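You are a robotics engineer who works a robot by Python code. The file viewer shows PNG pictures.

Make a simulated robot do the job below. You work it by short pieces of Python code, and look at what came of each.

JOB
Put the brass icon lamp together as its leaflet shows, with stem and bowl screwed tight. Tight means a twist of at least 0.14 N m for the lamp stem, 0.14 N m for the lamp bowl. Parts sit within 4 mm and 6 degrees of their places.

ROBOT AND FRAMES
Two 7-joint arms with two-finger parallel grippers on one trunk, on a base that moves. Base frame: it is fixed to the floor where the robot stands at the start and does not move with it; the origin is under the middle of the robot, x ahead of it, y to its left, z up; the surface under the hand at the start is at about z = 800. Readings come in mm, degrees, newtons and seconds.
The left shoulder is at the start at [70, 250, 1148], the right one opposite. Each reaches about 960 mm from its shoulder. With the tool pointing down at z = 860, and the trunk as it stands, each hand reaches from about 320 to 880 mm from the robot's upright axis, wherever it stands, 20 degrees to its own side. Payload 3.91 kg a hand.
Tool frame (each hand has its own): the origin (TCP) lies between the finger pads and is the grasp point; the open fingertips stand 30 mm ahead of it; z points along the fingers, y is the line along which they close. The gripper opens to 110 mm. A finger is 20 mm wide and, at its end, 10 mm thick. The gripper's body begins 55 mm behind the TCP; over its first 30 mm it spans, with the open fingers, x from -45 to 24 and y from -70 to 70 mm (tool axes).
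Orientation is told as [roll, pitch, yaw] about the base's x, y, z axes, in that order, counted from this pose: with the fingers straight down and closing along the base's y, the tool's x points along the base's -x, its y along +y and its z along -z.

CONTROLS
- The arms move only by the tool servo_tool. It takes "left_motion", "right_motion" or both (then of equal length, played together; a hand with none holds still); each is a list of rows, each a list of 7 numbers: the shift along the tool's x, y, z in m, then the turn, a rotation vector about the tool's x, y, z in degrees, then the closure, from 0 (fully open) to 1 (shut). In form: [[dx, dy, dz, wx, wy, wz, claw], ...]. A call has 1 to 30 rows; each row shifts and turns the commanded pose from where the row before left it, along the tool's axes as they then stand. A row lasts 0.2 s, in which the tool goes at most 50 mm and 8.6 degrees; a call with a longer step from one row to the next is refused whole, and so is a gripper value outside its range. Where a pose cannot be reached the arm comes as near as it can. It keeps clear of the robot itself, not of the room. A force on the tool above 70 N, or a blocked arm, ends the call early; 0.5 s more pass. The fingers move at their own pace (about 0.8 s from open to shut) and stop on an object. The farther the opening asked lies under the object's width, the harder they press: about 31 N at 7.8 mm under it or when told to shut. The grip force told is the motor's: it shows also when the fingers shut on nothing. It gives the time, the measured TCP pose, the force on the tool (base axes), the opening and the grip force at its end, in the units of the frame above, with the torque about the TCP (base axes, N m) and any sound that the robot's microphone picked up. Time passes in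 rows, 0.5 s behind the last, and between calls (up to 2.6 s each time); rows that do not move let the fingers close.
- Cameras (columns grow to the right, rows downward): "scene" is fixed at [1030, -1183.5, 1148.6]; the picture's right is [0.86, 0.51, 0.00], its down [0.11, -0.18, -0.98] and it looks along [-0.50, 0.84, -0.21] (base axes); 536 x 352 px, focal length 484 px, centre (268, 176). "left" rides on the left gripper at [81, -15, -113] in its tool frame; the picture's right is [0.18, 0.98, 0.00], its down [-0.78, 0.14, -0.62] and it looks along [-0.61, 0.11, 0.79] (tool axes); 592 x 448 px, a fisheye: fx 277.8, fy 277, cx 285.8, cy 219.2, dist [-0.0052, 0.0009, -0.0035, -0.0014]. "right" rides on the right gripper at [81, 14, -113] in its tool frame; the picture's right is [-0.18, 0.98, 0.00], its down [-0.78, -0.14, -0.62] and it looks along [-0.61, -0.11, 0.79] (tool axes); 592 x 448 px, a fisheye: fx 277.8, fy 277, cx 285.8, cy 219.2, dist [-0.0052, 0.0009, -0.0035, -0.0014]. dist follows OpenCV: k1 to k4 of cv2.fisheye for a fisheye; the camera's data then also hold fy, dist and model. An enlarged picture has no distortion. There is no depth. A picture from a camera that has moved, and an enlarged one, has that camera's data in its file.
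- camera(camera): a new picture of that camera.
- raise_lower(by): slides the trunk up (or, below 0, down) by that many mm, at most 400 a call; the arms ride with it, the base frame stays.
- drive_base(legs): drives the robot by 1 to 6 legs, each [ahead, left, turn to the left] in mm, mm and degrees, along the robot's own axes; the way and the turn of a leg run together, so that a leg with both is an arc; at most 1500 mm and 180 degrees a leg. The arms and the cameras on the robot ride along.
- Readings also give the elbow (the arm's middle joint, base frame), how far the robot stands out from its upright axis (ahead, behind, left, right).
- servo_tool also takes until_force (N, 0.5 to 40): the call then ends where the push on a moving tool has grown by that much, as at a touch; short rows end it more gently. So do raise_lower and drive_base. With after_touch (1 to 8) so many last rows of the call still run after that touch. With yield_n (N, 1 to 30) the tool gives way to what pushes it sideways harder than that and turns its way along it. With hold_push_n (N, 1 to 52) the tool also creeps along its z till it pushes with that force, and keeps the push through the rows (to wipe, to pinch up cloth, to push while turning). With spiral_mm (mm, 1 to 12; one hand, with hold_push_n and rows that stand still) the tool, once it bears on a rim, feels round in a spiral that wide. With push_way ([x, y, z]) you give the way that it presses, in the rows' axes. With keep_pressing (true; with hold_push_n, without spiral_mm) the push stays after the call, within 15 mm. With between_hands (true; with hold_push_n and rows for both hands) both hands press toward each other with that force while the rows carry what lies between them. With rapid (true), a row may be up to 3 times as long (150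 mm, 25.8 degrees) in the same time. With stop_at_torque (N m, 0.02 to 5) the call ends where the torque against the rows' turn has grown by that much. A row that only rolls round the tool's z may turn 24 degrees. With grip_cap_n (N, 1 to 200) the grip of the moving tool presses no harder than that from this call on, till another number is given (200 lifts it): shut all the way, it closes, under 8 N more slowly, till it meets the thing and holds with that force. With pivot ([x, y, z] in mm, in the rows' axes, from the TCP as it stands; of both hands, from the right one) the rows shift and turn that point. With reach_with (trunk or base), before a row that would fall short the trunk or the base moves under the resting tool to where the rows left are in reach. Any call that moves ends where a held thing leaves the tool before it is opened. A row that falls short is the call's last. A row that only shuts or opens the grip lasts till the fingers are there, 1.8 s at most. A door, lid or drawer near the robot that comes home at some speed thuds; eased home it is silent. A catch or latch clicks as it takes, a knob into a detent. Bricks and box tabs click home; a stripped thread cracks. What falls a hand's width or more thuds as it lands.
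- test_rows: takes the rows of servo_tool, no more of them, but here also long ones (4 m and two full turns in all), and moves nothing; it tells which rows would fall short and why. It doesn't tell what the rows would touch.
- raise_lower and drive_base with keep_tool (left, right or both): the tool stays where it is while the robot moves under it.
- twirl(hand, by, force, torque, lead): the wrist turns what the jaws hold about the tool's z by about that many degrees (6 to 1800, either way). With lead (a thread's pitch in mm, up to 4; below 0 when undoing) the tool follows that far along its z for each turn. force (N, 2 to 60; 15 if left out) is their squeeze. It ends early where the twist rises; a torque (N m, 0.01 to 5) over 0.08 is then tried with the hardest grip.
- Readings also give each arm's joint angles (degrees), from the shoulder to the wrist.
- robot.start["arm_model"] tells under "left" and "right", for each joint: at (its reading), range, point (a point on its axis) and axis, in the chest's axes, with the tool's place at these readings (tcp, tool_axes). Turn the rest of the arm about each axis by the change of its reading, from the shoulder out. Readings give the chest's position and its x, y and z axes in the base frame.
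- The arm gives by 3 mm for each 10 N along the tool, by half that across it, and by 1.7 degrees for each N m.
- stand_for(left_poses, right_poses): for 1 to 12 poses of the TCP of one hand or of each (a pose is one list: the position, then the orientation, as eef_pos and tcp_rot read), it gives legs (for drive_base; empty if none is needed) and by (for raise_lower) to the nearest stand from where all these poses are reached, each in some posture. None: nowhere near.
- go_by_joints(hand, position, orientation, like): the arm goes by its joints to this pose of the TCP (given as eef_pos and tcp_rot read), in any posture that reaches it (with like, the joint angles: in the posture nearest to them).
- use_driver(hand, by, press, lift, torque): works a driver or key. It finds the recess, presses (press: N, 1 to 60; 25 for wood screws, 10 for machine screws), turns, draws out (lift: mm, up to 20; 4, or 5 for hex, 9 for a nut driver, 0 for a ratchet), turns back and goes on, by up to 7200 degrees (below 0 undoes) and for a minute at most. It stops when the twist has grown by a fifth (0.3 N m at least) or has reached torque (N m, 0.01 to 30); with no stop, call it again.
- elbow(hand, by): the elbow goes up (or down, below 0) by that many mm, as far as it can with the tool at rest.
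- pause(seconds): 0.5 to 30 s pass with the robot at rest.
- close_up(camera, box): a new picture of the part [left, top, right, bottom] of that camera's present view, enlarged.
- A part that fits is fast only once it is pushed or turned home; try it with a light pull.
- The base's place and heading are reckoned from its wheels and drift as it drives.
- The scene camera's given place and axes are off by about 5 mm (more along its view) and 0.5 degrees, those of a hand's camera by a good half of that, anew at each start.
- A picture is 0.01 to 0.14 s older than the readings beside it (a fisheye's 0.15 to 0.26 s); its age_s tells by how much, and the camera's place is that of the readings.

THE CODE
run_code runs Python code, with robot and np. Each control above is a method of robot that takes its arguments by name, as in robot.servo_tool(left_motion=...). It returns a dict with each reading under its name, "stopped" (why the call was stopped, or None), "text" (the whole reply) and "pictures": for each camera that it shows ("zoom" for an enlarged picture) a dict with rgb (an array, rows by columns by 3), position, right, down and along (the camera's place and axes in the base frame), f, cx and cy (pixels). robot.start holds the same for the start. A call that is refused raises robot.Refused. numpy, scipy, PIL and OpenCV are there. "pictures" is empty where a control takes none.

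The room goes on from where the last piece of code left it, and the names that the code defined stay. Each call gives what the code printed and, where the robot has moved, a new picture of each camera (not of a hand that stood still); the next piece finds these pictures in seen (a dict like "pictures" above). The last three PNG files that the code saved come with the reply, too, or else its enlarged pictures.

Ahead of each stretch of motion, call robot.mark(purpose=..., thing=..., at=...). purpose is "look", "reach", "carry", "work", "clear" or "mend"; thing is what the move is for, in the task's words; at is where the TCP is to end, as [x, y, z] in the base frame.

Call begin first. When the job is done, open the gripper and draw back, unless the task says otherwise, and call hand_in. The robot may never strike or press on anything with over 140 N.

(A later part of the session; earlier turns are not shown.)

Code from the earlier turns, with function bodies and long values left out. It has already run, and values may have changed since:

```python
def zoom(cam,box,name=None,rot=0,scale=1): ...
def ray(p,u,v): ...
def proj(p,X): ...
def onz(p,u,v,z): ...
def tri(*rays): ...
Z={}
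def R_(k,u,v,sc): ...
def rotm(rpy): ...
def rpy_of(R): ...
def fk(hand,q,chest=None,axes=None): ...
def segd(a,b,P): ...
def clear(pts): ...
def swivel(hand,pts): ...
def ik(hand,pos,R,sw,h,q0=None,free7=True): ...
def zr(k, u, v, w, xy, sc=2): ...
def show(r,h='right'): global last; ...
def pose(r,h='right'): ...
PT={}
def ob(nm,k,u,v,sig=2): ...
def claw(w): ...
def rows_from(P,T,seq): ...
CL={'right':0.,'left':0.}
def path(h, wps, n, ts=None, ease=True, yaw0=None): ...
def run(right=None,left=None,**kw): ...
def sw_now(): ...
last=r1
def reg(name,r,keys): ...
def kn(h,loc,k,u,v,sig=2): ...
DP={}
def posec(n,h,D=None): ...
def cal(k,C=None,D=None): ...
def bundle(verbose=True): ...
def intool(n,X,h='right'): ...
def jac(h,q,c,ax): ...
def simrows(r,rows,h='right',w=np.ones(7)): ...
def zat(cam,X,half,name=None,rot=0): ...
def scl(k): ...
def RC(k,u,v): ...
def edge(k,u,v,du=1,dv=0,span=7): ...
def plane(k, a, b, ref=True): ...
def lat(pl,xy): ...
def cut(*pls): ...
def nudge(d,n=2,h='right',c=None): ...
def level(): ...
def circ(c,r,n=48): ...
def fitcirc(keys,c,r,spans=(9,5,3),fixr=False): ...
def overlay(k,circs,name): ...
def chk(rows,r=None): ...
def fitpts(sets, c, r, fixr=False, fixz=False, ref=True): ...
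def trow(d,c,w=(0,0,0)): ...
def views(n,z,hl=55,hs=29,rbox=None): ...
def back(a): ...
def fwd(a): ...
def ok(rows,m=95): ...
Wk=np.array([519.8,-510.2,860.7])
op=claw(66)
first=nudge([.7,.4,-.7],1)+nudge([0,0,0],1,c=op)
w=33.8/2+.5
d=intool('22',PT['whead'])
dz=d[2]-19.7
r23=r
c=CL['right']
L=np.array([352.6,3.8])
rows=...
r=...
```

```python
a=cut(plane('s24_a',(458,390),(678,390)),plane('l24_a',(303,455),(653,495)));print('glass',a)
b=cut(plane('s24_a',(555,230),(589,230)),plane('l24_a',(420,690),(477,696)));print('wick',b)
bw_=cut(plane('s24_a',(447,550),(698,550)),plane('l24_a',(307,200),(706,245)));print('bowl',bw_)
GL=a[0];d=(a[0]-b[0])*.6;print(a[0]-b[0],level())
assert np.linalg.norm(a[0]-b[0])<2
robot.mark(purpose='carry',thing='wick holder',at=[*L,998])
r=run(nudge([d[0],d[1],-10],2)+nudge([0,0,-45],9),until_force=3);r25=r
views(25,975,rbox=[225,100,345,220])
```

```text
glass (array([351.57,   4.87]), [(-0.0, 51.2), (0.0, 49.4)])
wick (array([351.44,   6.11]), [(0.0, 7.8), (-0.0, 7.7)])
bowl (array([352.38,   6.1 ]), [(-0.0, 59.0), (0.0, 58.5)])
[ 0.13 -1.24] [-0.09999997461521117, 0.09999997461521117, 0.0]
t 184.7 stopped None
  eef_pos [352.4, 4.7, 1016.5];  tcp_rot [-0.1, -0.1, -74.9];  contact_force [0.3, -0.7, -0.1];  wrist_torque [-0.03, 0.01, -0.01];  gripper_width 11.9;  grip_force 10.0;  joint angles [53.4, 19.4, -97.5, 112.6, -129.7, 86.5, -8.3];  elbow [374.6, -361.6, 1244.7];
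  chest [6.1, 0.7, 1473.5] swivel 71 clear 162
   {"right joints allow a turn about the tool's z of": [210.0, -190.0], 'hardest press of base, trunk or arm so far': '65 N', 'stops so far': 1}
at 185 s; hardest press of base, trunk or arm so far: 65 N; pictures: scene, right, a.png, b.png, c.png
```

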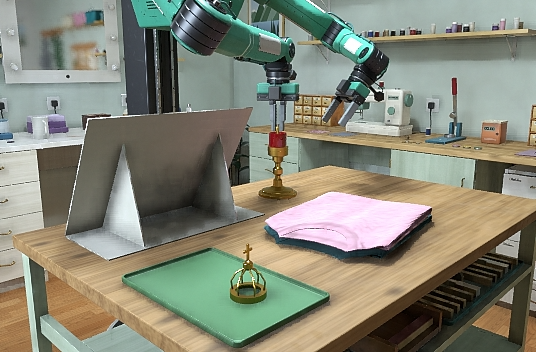

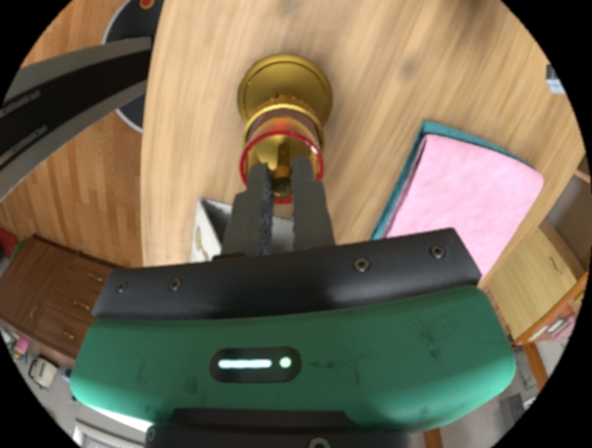

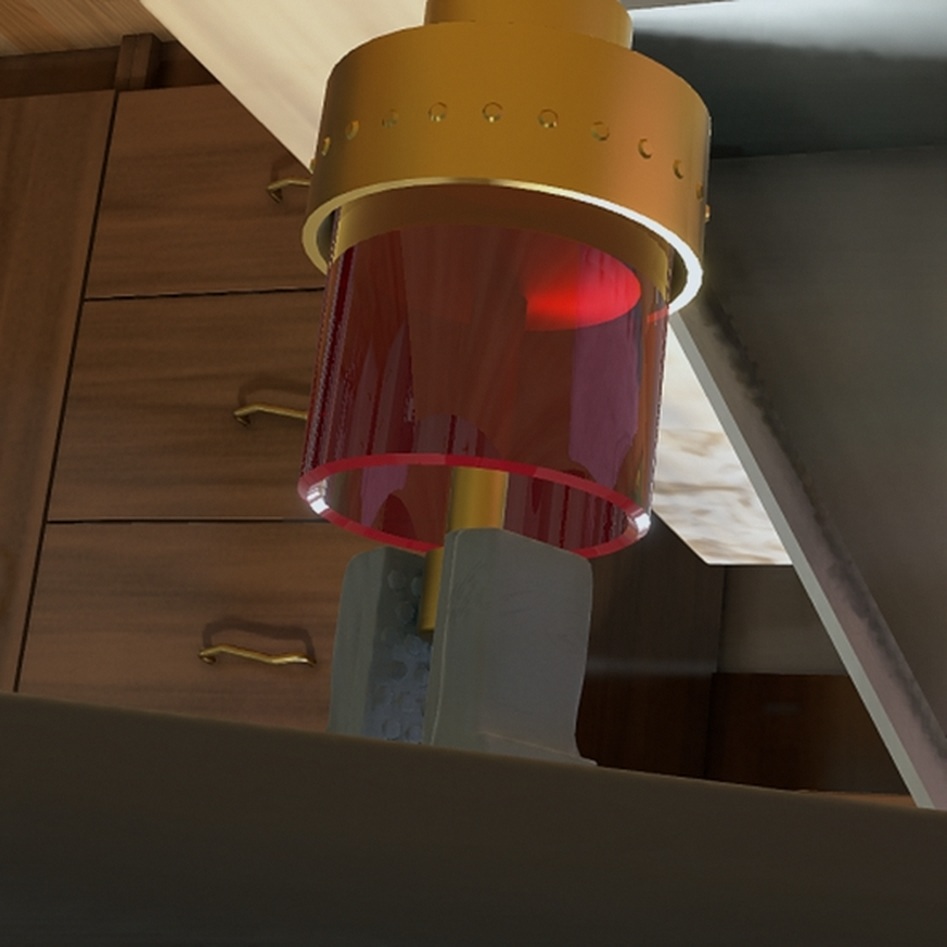

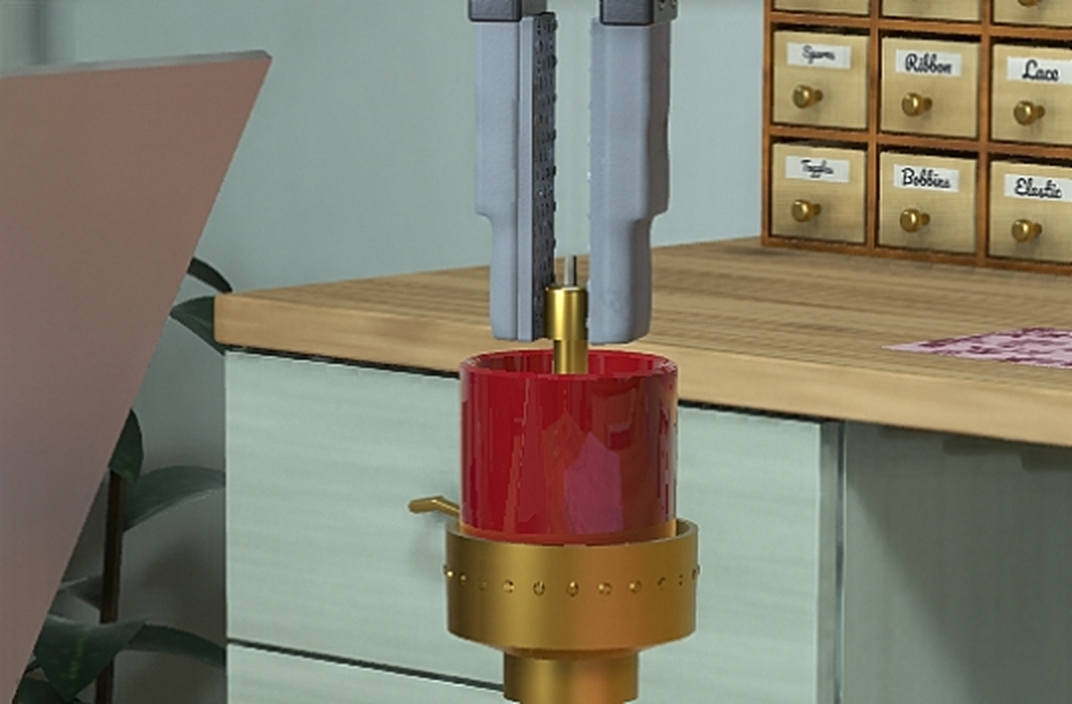

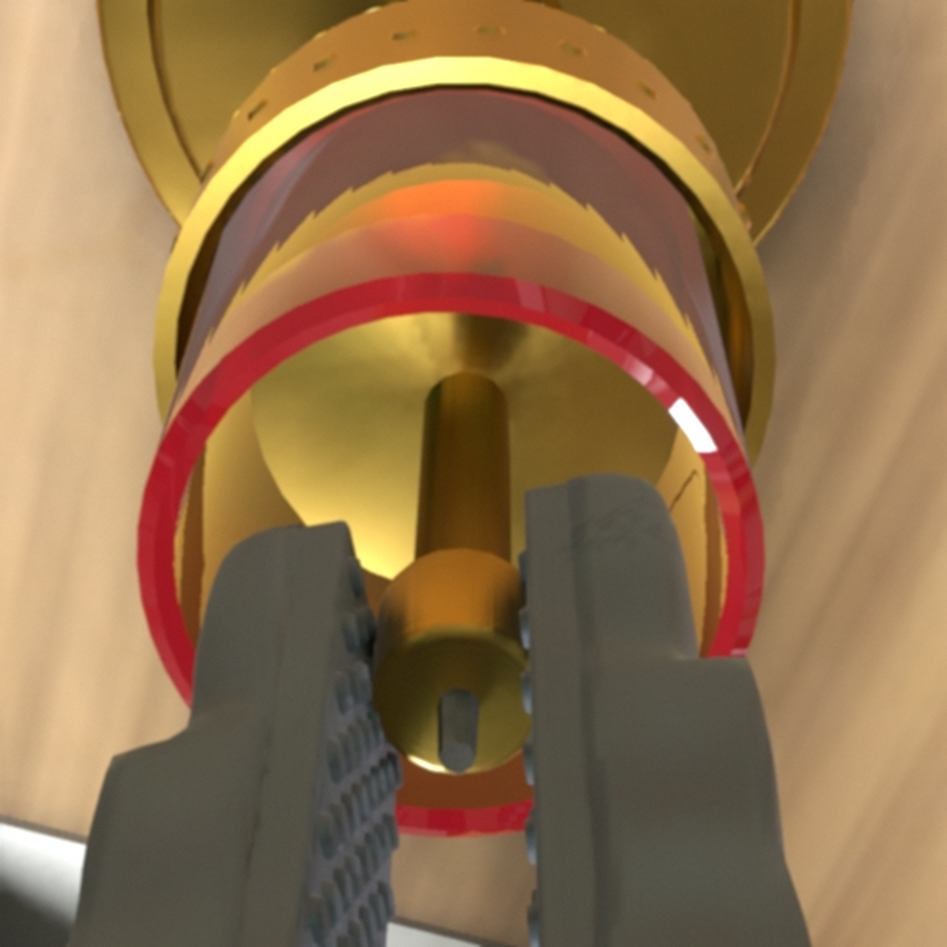

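```python
robot.mark(purpose='carry',thing='wick holder',at=[*L,998])
r=run(nudge([0,0,-9],3)+nudge([0,0,-15],10),until_force=2.5);r26=r
views(26,975,rbox=[215,110,355,250])
```

```text
t 187.4 stopped stopped in row 11 (right hand): the force on the tool changed by as much as was asked; the commanded pose now lies on the row's line, as far along as the tool got
  eef_pos [355.1, 4.9, 998.7];  tcp_rot [-0.1, -0.1, -74.9];  contact_force [0.1, -0.9, 0.9];  wrist_torque [-0.02, 0.02, 0.01];  gripper_width 11.9;  grip_force 10.0;  joint angles [52.4, 19.3, -98.3, 110.3, -130.8, 84.7, -9.3];  elbow [372.3, -362.9, 1237.0];
  chest [6.2, 0.7, 1473.5] swivel 71 clear 150
   {"right joints allow a turn about the tool's z of": [210.0, -190.0], 'hardest press of base, trunk or arm so far': '65 N', 'stops so far': 1, 'stopped in row 11 (right hand)': "the force on the tool changed by as much as was asked; the commanded pose now lies on the row's line, as far along as the tool got"}
at 187 s; hardest press of base, trunk or arm so far: 65 N; pictures: scene, right, a.png, b.png, c.png
```

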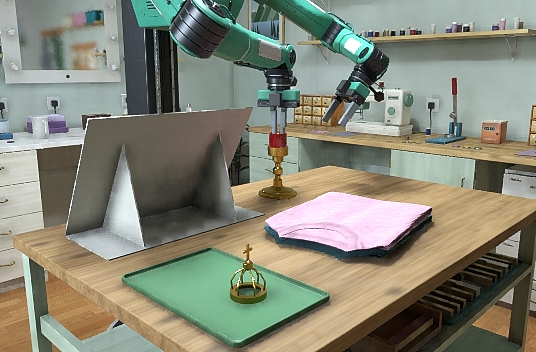

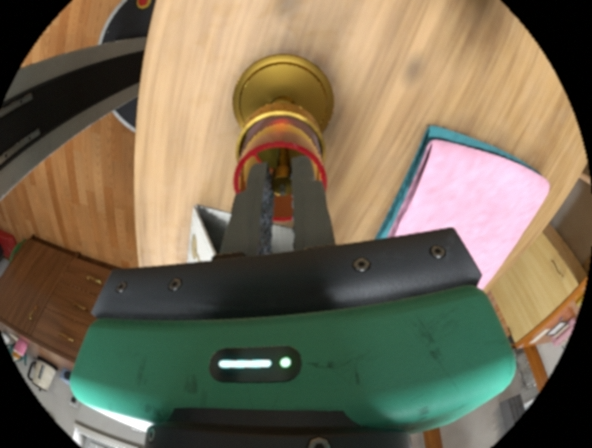

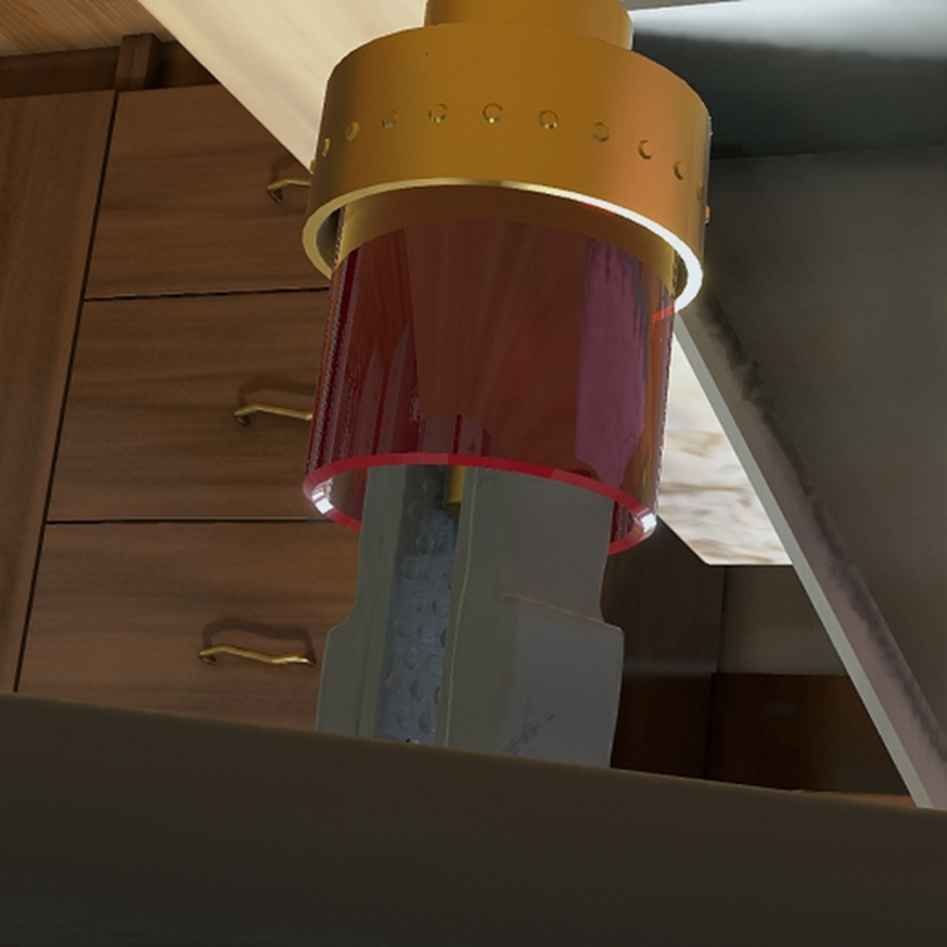

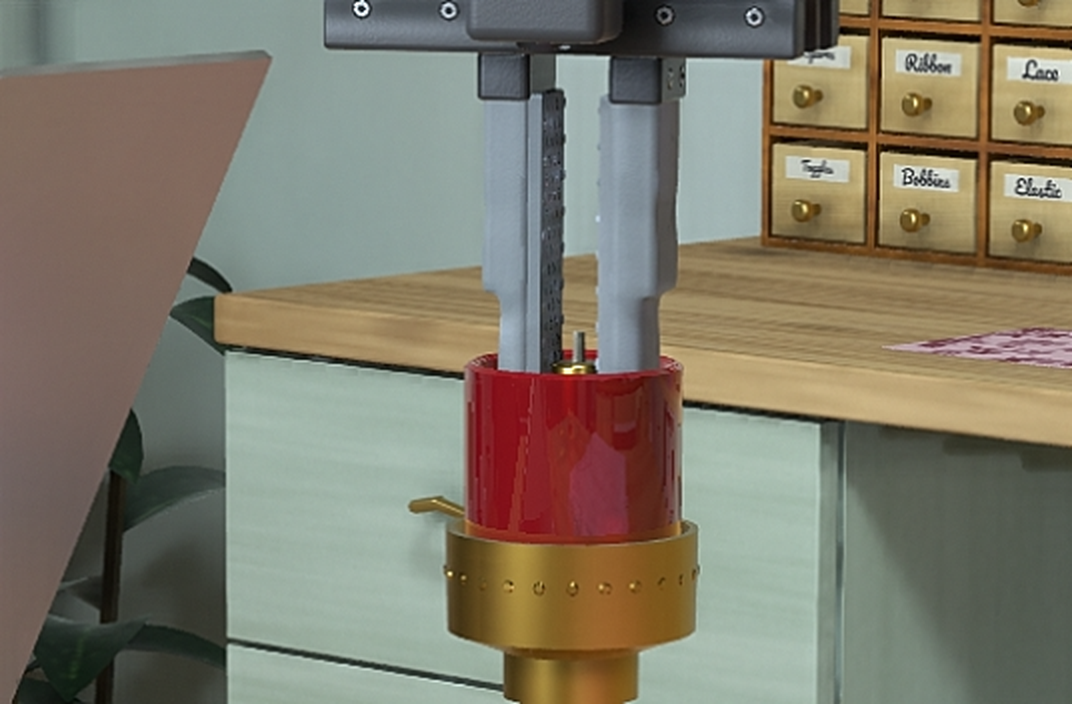

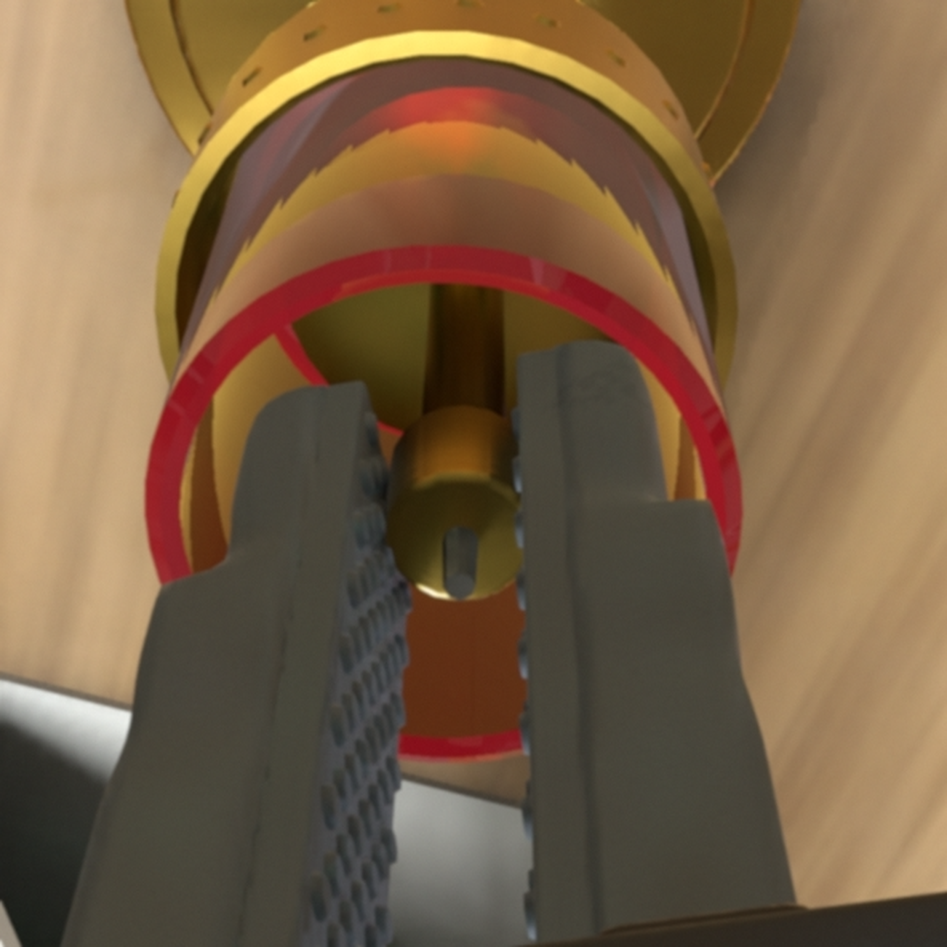

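```python
e1=tri(RC('r3_c',398,575),RC('r1_a',173,596));e2=tri(RC('r3_c',383,906),RC('r1_a',347,671));print(e1,e2)
e1=onz(cal('r3_c'),398/1.6,575/1.6,880.5);e2=onz(cal('r3_c'),383/1.6,906/1.6,880.5);v=e1-e2;print(v)
yc=float(np.degrees(np.arctan2(-v[1],-v[0])));print('yaw for the cross',yc,PT['cross'])
assert -100<yc<-55
Cr=PT['cross'].copy();c=CL['right'];op=claw(16.5)
robot.mark(purpose='clear',thing='wick holder',at=[*L,1035])
r=run([trow((0,-1.0,0),c),trow((0,0,0),op),trow((0,0,-5),op),trow((0,0,-12),op),trow((0,0,-18),op)])
assert not r['stopped']
views(27,975,rbox=[215,90,355,230])
```

```text
(array([ 641.86, -578.57,  884.93]), [0.07244290327453852, 0.07244290327469424]) (array([ 640.33, -597.36,  883.8 ]), [0.018357767422382647, 0.018357767422381484])
[ 1.46 19.26  0.  ]
yaw for the cross -94.3491625425039 [ 639.64 -587.61  889.91]
t 189.0 stopped None
  eef_pos [353.4, 4.4, 1034.3];  tcp_rot [0.2, -0.1, -75.2];  contact_force [-0.3, -0.7, -0.3];  wrist_torque [-0.03, 0.04, 0.0];  gripper_width 15.8;  grip_force 0.0;  joint angles [54.4, 19.7, -96.5, 114.5, -128.5, 88.1, -7.3];  elbow [379.1, -366.4, 1251.1];
  chest [6.0, 0.7, 1473.5] swivel 71 clear 174
   {"right joints allow a turn about the tool's z of": [210.0, -190.0], 'hardest press of base, trunk or arm so far': '65 N', 'stops so far': 1}
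at 189 s; hardest press of base, trunk or arm so far: 65 N; pictures: scene, right, a.png, b.png, c.png
```

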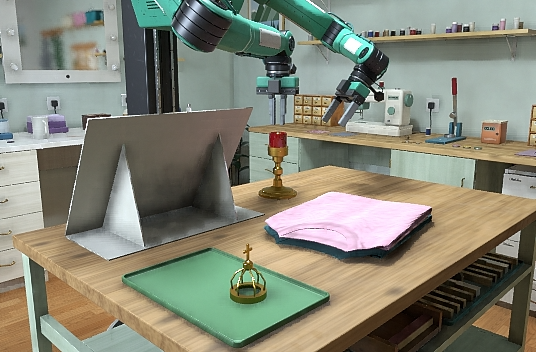

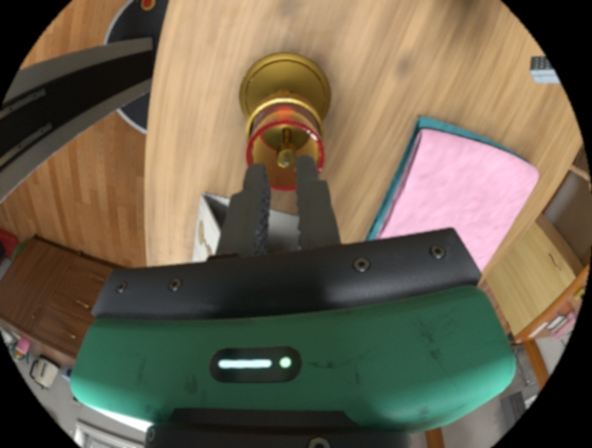

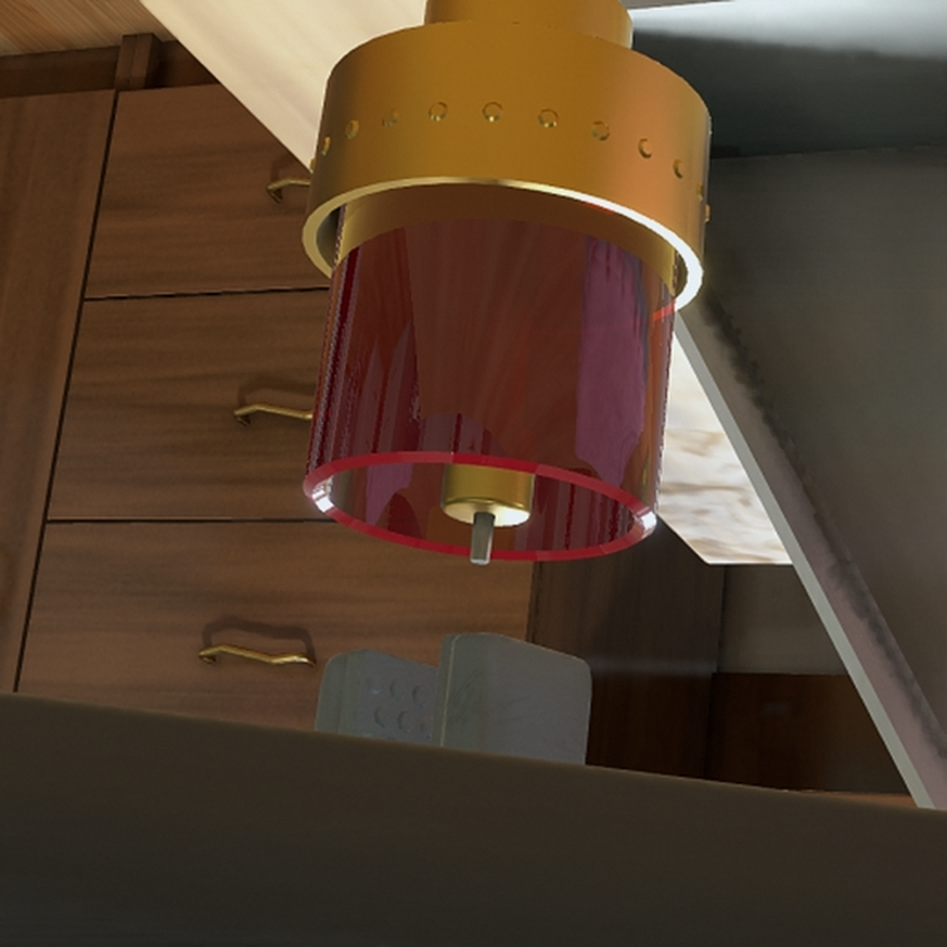

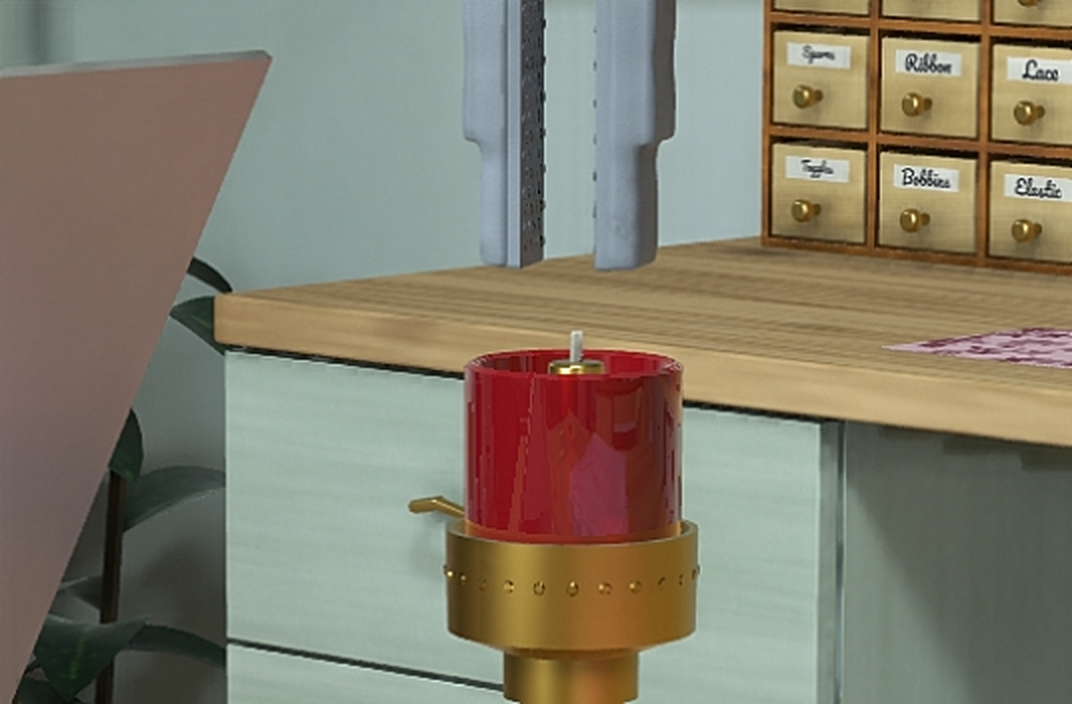

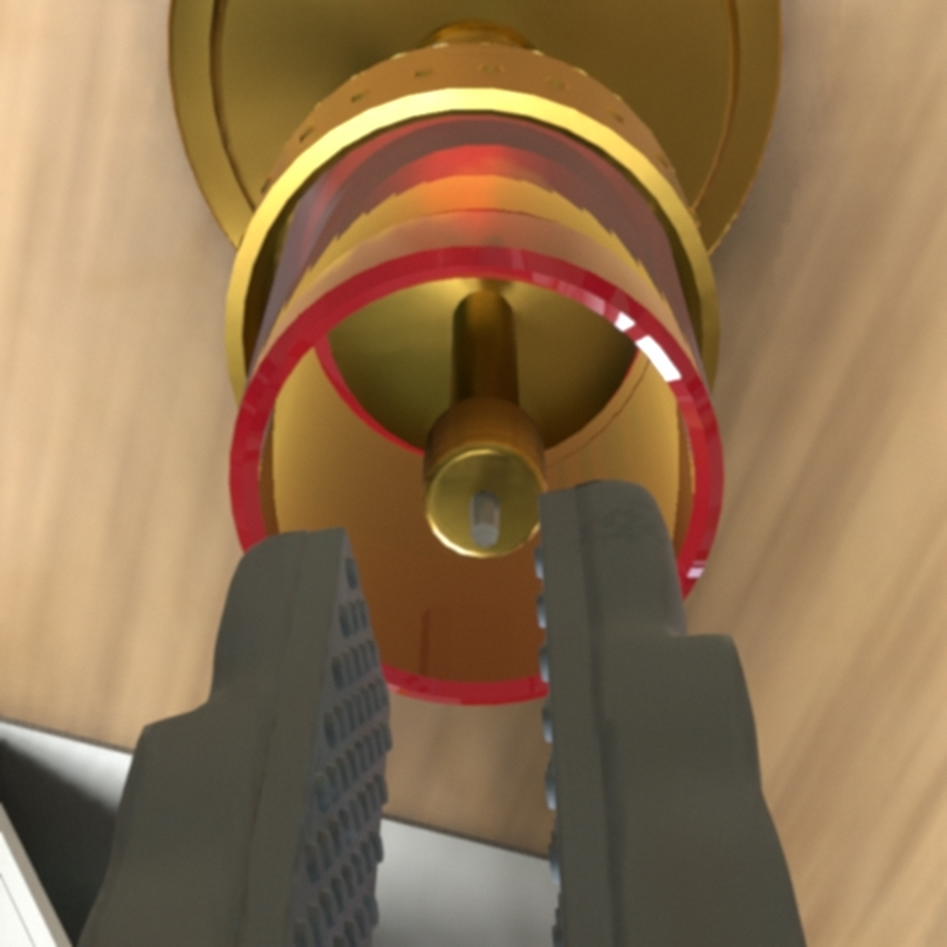

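```python
rows=path('right',[[380,-8,1065,0,0,-77,claw(22)],[510,-110,1070,0,0,-82,claw(34)],[600,-340,1050,0,0,-89,claw(36)],[Cr[0],Cr[1],1005,0,0,-94.5,claw(36)]],21,ts=[.1,.36,.68,1])
if ok(rows):
    robot.mark(purpose='reach',thing='lamp crown',at=[Cr[0],Cr[1],890])
    r=run(rows)
    if not r['stopped'] and r['right_eef_pos'][2]>998:
        r=robot.raise_lower(by=-70,keep_tool='left');show(r)
    r28=last
    Z['s28_a']=zat('scene',Cr+[0,0,-10],32,'a.png');Z['r28_a']=zoom('right',[215,80,355,220],'b.png',0,1.6)
    reg('28',r28,['s28_a','r28_a'])
```

```text
step 43.3 1.2 [(71, 179), (72, 190), (73, 198), (74, 202), (76, 207), (78, 213), (79, 220), (81, 227), (82, 235), (84, 244), (86, 252), (87, 257), (89, 260), (91, 262), (92, 264), (93, 264), (94, 263), (95, 262), (96, 259), (96, 257), (96, 255)] [ 59.  52. -80.  50. -95.  67. -88.]
every row is in reach
t 193.7 stopped None
  eef_pos [637.9, -591.8, 1003.9];  tcp_rot [-0.1, 0.2, -94.5];  contact_force [-0.4, 0.3, -0.2];  wrist_torque [-0.02, 0.01, 0.0];  gripper_width 34.0;  grip_force 0.0;  joint angles [58.3, 52.1, -78.2, 49.9, -96.1, 67.2, -88.5];  elbow [290.2, -552.1, 1342.1];
  chest [6.4, -1.7, 1474.0] swivel 95 clear 253
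   {"right joints allow a turn about the tool's z of": [260.0, -80.0], 'hardest press of base, trunk or arm so far': '65 N', 'stops so far': 1}
t 195.2 stopped None
  eef_pos [638.1, -590.6, 933.4];  tcp_rot [0.0, 0.1, -94.5];  contact_force [0.3, 0.3, -0.4];  wrist_torque [0.02, -0.01, 0.0];  gripper_width 34.0;  grip_force 0.0;  joint angles [59.3, 52.2, -80.2, 50.0, -94.9, 66.6, -88.4];  elbow [296.5, -552.1, 1276.0];
  chest [4.9, -1.0, 1404.6] swivel 96 clear 192
   {'hardest press of base, trunk or arm so far': '65 N', 'stops so far': 1}
at 195 s; hardest press of base, trunk or arm so far: 65 N; pictures: scene, right, a.png, b.png
```

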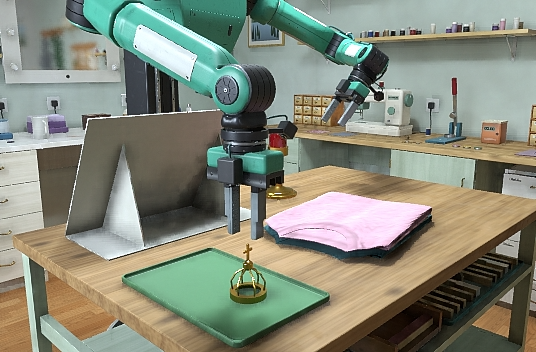

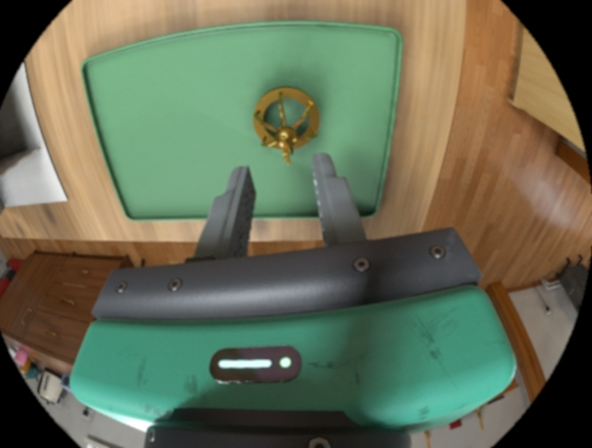

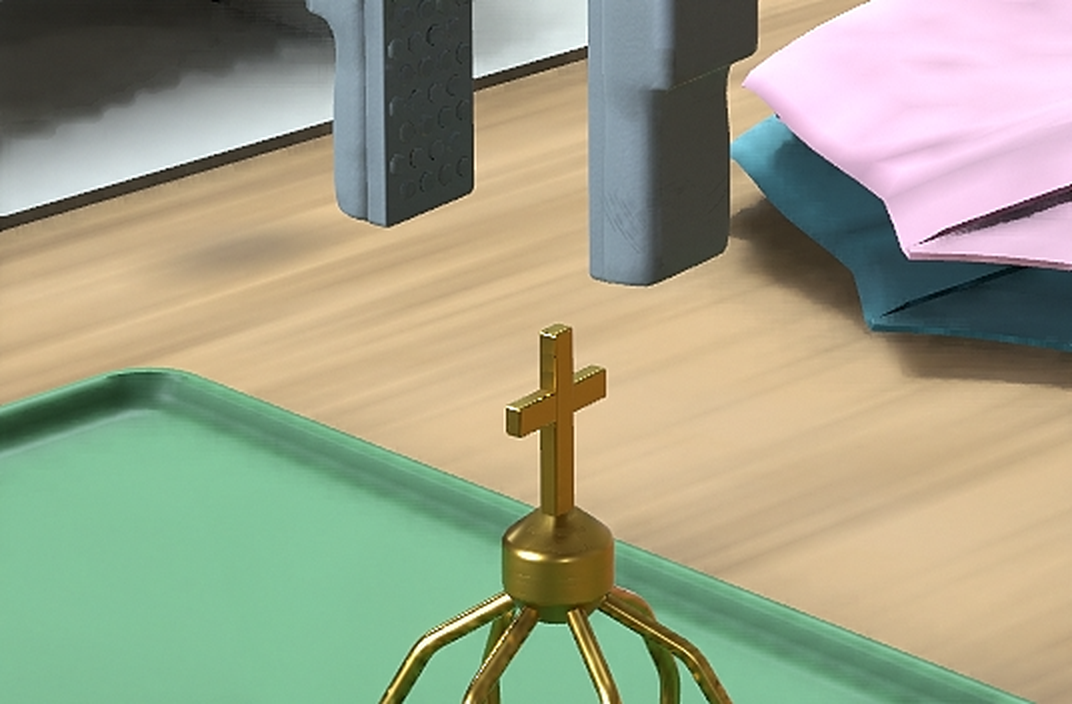

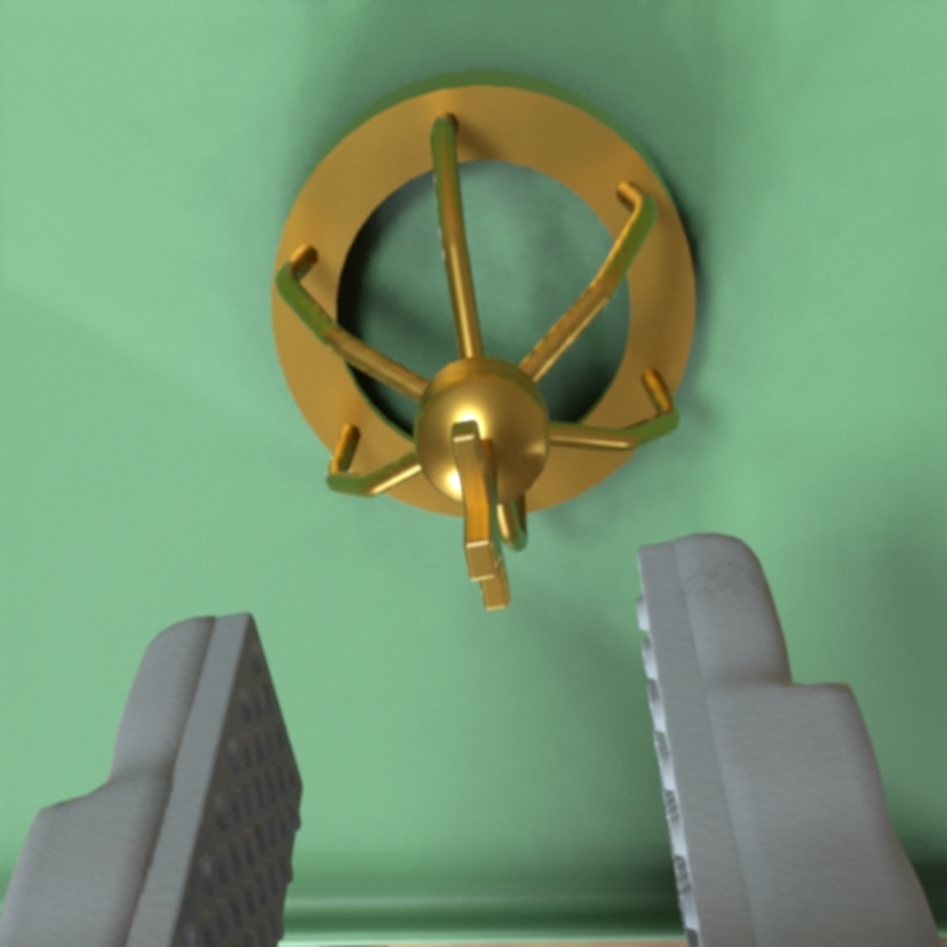

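```python
w=34/2+.5
kn('right',(-9.65,-w,30),'s28_a',386,227);kn('right',(9.65,-w,30),'s28_a',474,191);kn('right',(-9.65,w,30),'s28_a',590,278)
kn('right',(9.65,-w,30),'r28_a',250,611);kn('right',(-9.65,-w,30),'r28_a',303,787);kn('right',(9.65,w,30),'r28_a',637,548)
ob('cross','r28_a',481,559);ob('cross','s28_a',556,328)
ob('armA','r28_a',466,438);ob('armA','s28_a',599,366);ob('armB','r28_a',497,608);ob('armB','s28_a',512,407)
bundle(False)
d=intool('28',PT['cross']);va=intool('28',PT['armA'])-intool('28',PT['armB']);ang=np.degrees(np.arctan2(va[1],va[0]));print(d,va,ang)
assert np.linalg.norm(d[:2])<6 and abs(ang)<6
dz=d[2]-6
rows=[trow((d[0]/2,d[1]/2,.15*dz),claw(32)),trow((d[0]/2,d[1]/2,.35*dz),claw(28),(0,0,ang)),trow((0,0,.35*dz),claw(22)),trow((0,0,.15*dz),claw(17)),trow((0,0,0),claw(13)),trow((0,0,0),1)]
if ok(rows):
    robot.mark(purpose='reach',thing='lamp crown',at=[Cr[0],Cr[1],896])
    r=run(rows,grip_cap_n=15);r29=r
    Z['s29_a']=zat('scene',Cr+[0,0,-45],36,'a.png');Z['r29_a']=zoom('right',[215,90,355,230],'b.png',0,1.6)
    reg('29',r29,['s29_a','r29_a'])
```

```text
rms 0.7977995633934466 [(('right', (-9.65, -23.4, 30), 'l9_a'), array([1.9, 2.5])), (('right', (-9.65, 17.4, 30), 's22_a'), array([-2.3, -0.5])), (('right', (-9.65, 17.5, 30), 's28_a'), array([-2.9, -0.6]))]
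[ 3.96  2.26 44.63] [19.1   0.3  -0.37] 0.9099035126329091
step 13.7 0.9 [(96, 189), (97, 182), (97, 175), (97, 172), (97, 172), (97, 172)] [ 57.  48. -80.  43. -94.  64. -90.]
every row is in reach
t 198.0 stopped None
  eef_pos [639.6, -587.1, 894.8];  tcp_rot [-0.2, 0.0, -95.2];  contact_force [0.4, -0.1, 0.8];  wrist_torque [-0.07, -0.04, 0.0];  gripper_width 2.1;  grip_force 31.3;  joint angles [56.8, 47.8, -79.9, 42.9, -94.1, 63.7, -90.8];  elbow [308.0, -532.7, 1253.3];
  chest [4.7, -0.7, 1405.1] swivel 97 clear 171
   {'left_mean force': [0.06, 0.05, 0.0], 'right_mean force': [0.22, -0.11, 0.83], "right joints allow a turn about the tool's z of": [260.0, -80.0], 'hardest press of base, trunk or arm so far': '65 N', 'stops so far': 1}
at 198 s; hardest press of base, trunk or arm so far: 65 N; pictures: scene, right, a.png, b.png
```

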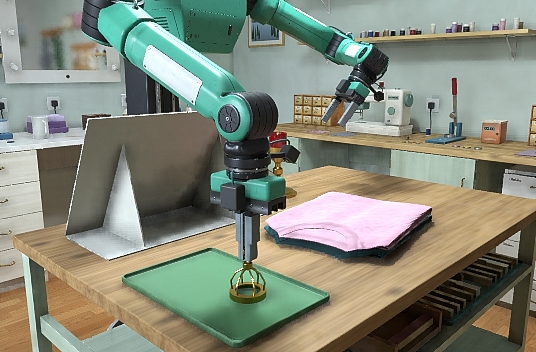

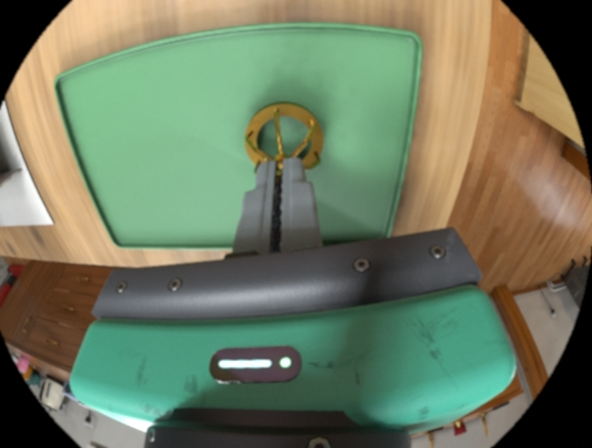

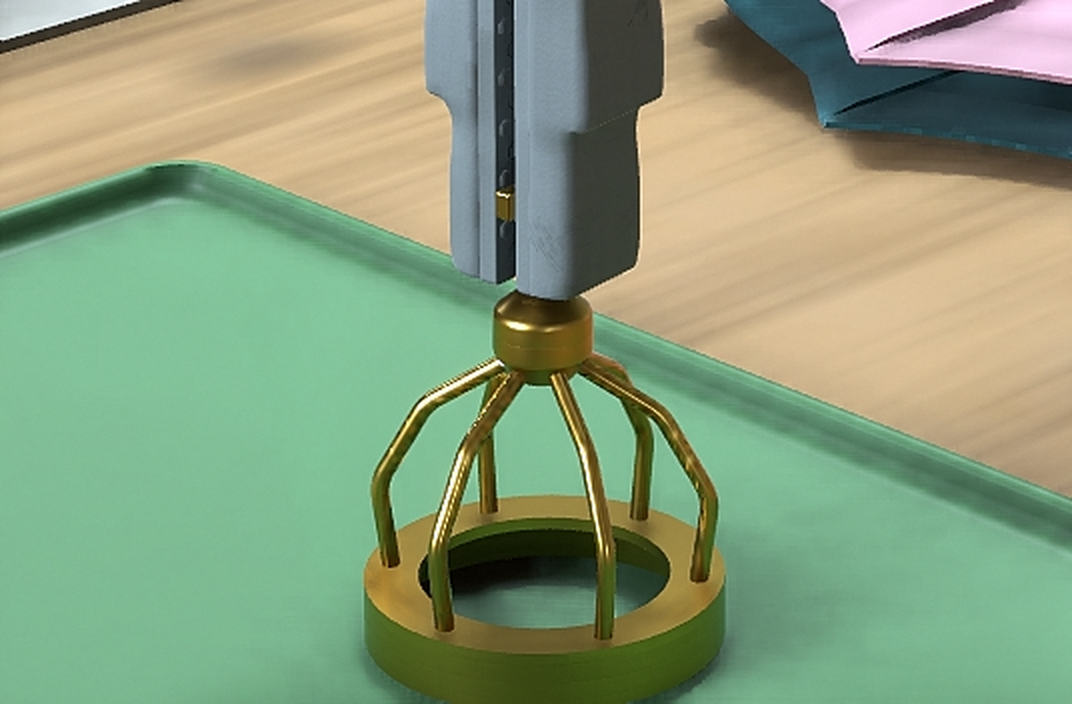

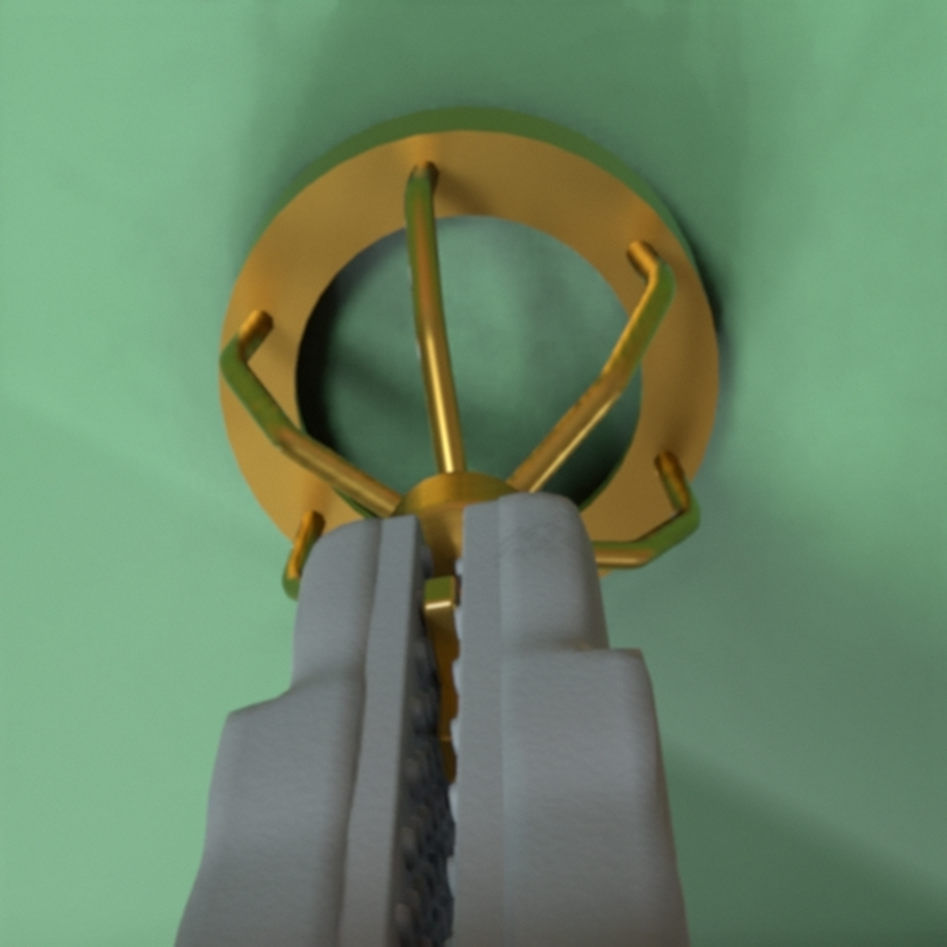

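```python
c=1.;L=np.array([353.3,4.2])
rows=path('right',[[639,-586,935,0,0,-95.5,c],[630,-545,995,0,0,-97,c],[585,-335,1085,0,0,-99,c],[495,-115,1125,0,0,-101,c],[L[0]+15,L[1]-6,1113,0,0,-103,c],[*L,1085,0,0,-103.4,c]],27,ts=[.09,.2,.45,.68,.91,1])
if ok(rows):
    robot.mark(purpose='carry',thing='lamp crown',at=[*L,1064])
    r=run(rows);r30=r
    views(30,980,rbox=[225,75,345,195])
```

```text
step 45.6 0.6 [(97, 174), (97, 181), (96, 191), (96, 202), (95, 213), (94, 222), (93, 230), (92, 237), (91, 243), (90, 247), (89, 251), (87, 253), (86, 255), (85, 255), (83, 253), (82, 251), (81, 249), (80, 246), (79, 241), (77, 236), (76, 229), (75, 221), (74, 214), (74, 208), (73, 199), (73, 192), (73, 188)] [  65.   19.  -89.  124. -115.   97.   27.]
every row is in reach
t 203.8 stopped None
  eef_pos [354.6, 5.8, 1085.5];  tcp_rot [0.0, 0.1, -103.6];  contact_force [0.5, 0.4, -1.5];  wrist_torque [-0.01, 0.0, 0.01];  gripper_width 2.5;  grip_force 15.8;  joint angles [64.7, 18.4, -89.4, 123.6, -114.5, 97.0, 27.2];  elbow [420.3, -356.6, 1239.0];
  chest [5.2, 1.3, 1404.4] swivel 73 clear 188
   {"right joints allow a turn about the tool's z of": [150.0, -210.0], 'hardest press of base, trunk or arm so far': '65 N', 'stops so far': 1}
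at 204 s; hardest press of base, trunk or arm so far: 65 N; pictures: scene, right, a.png, b.png, c.png
```

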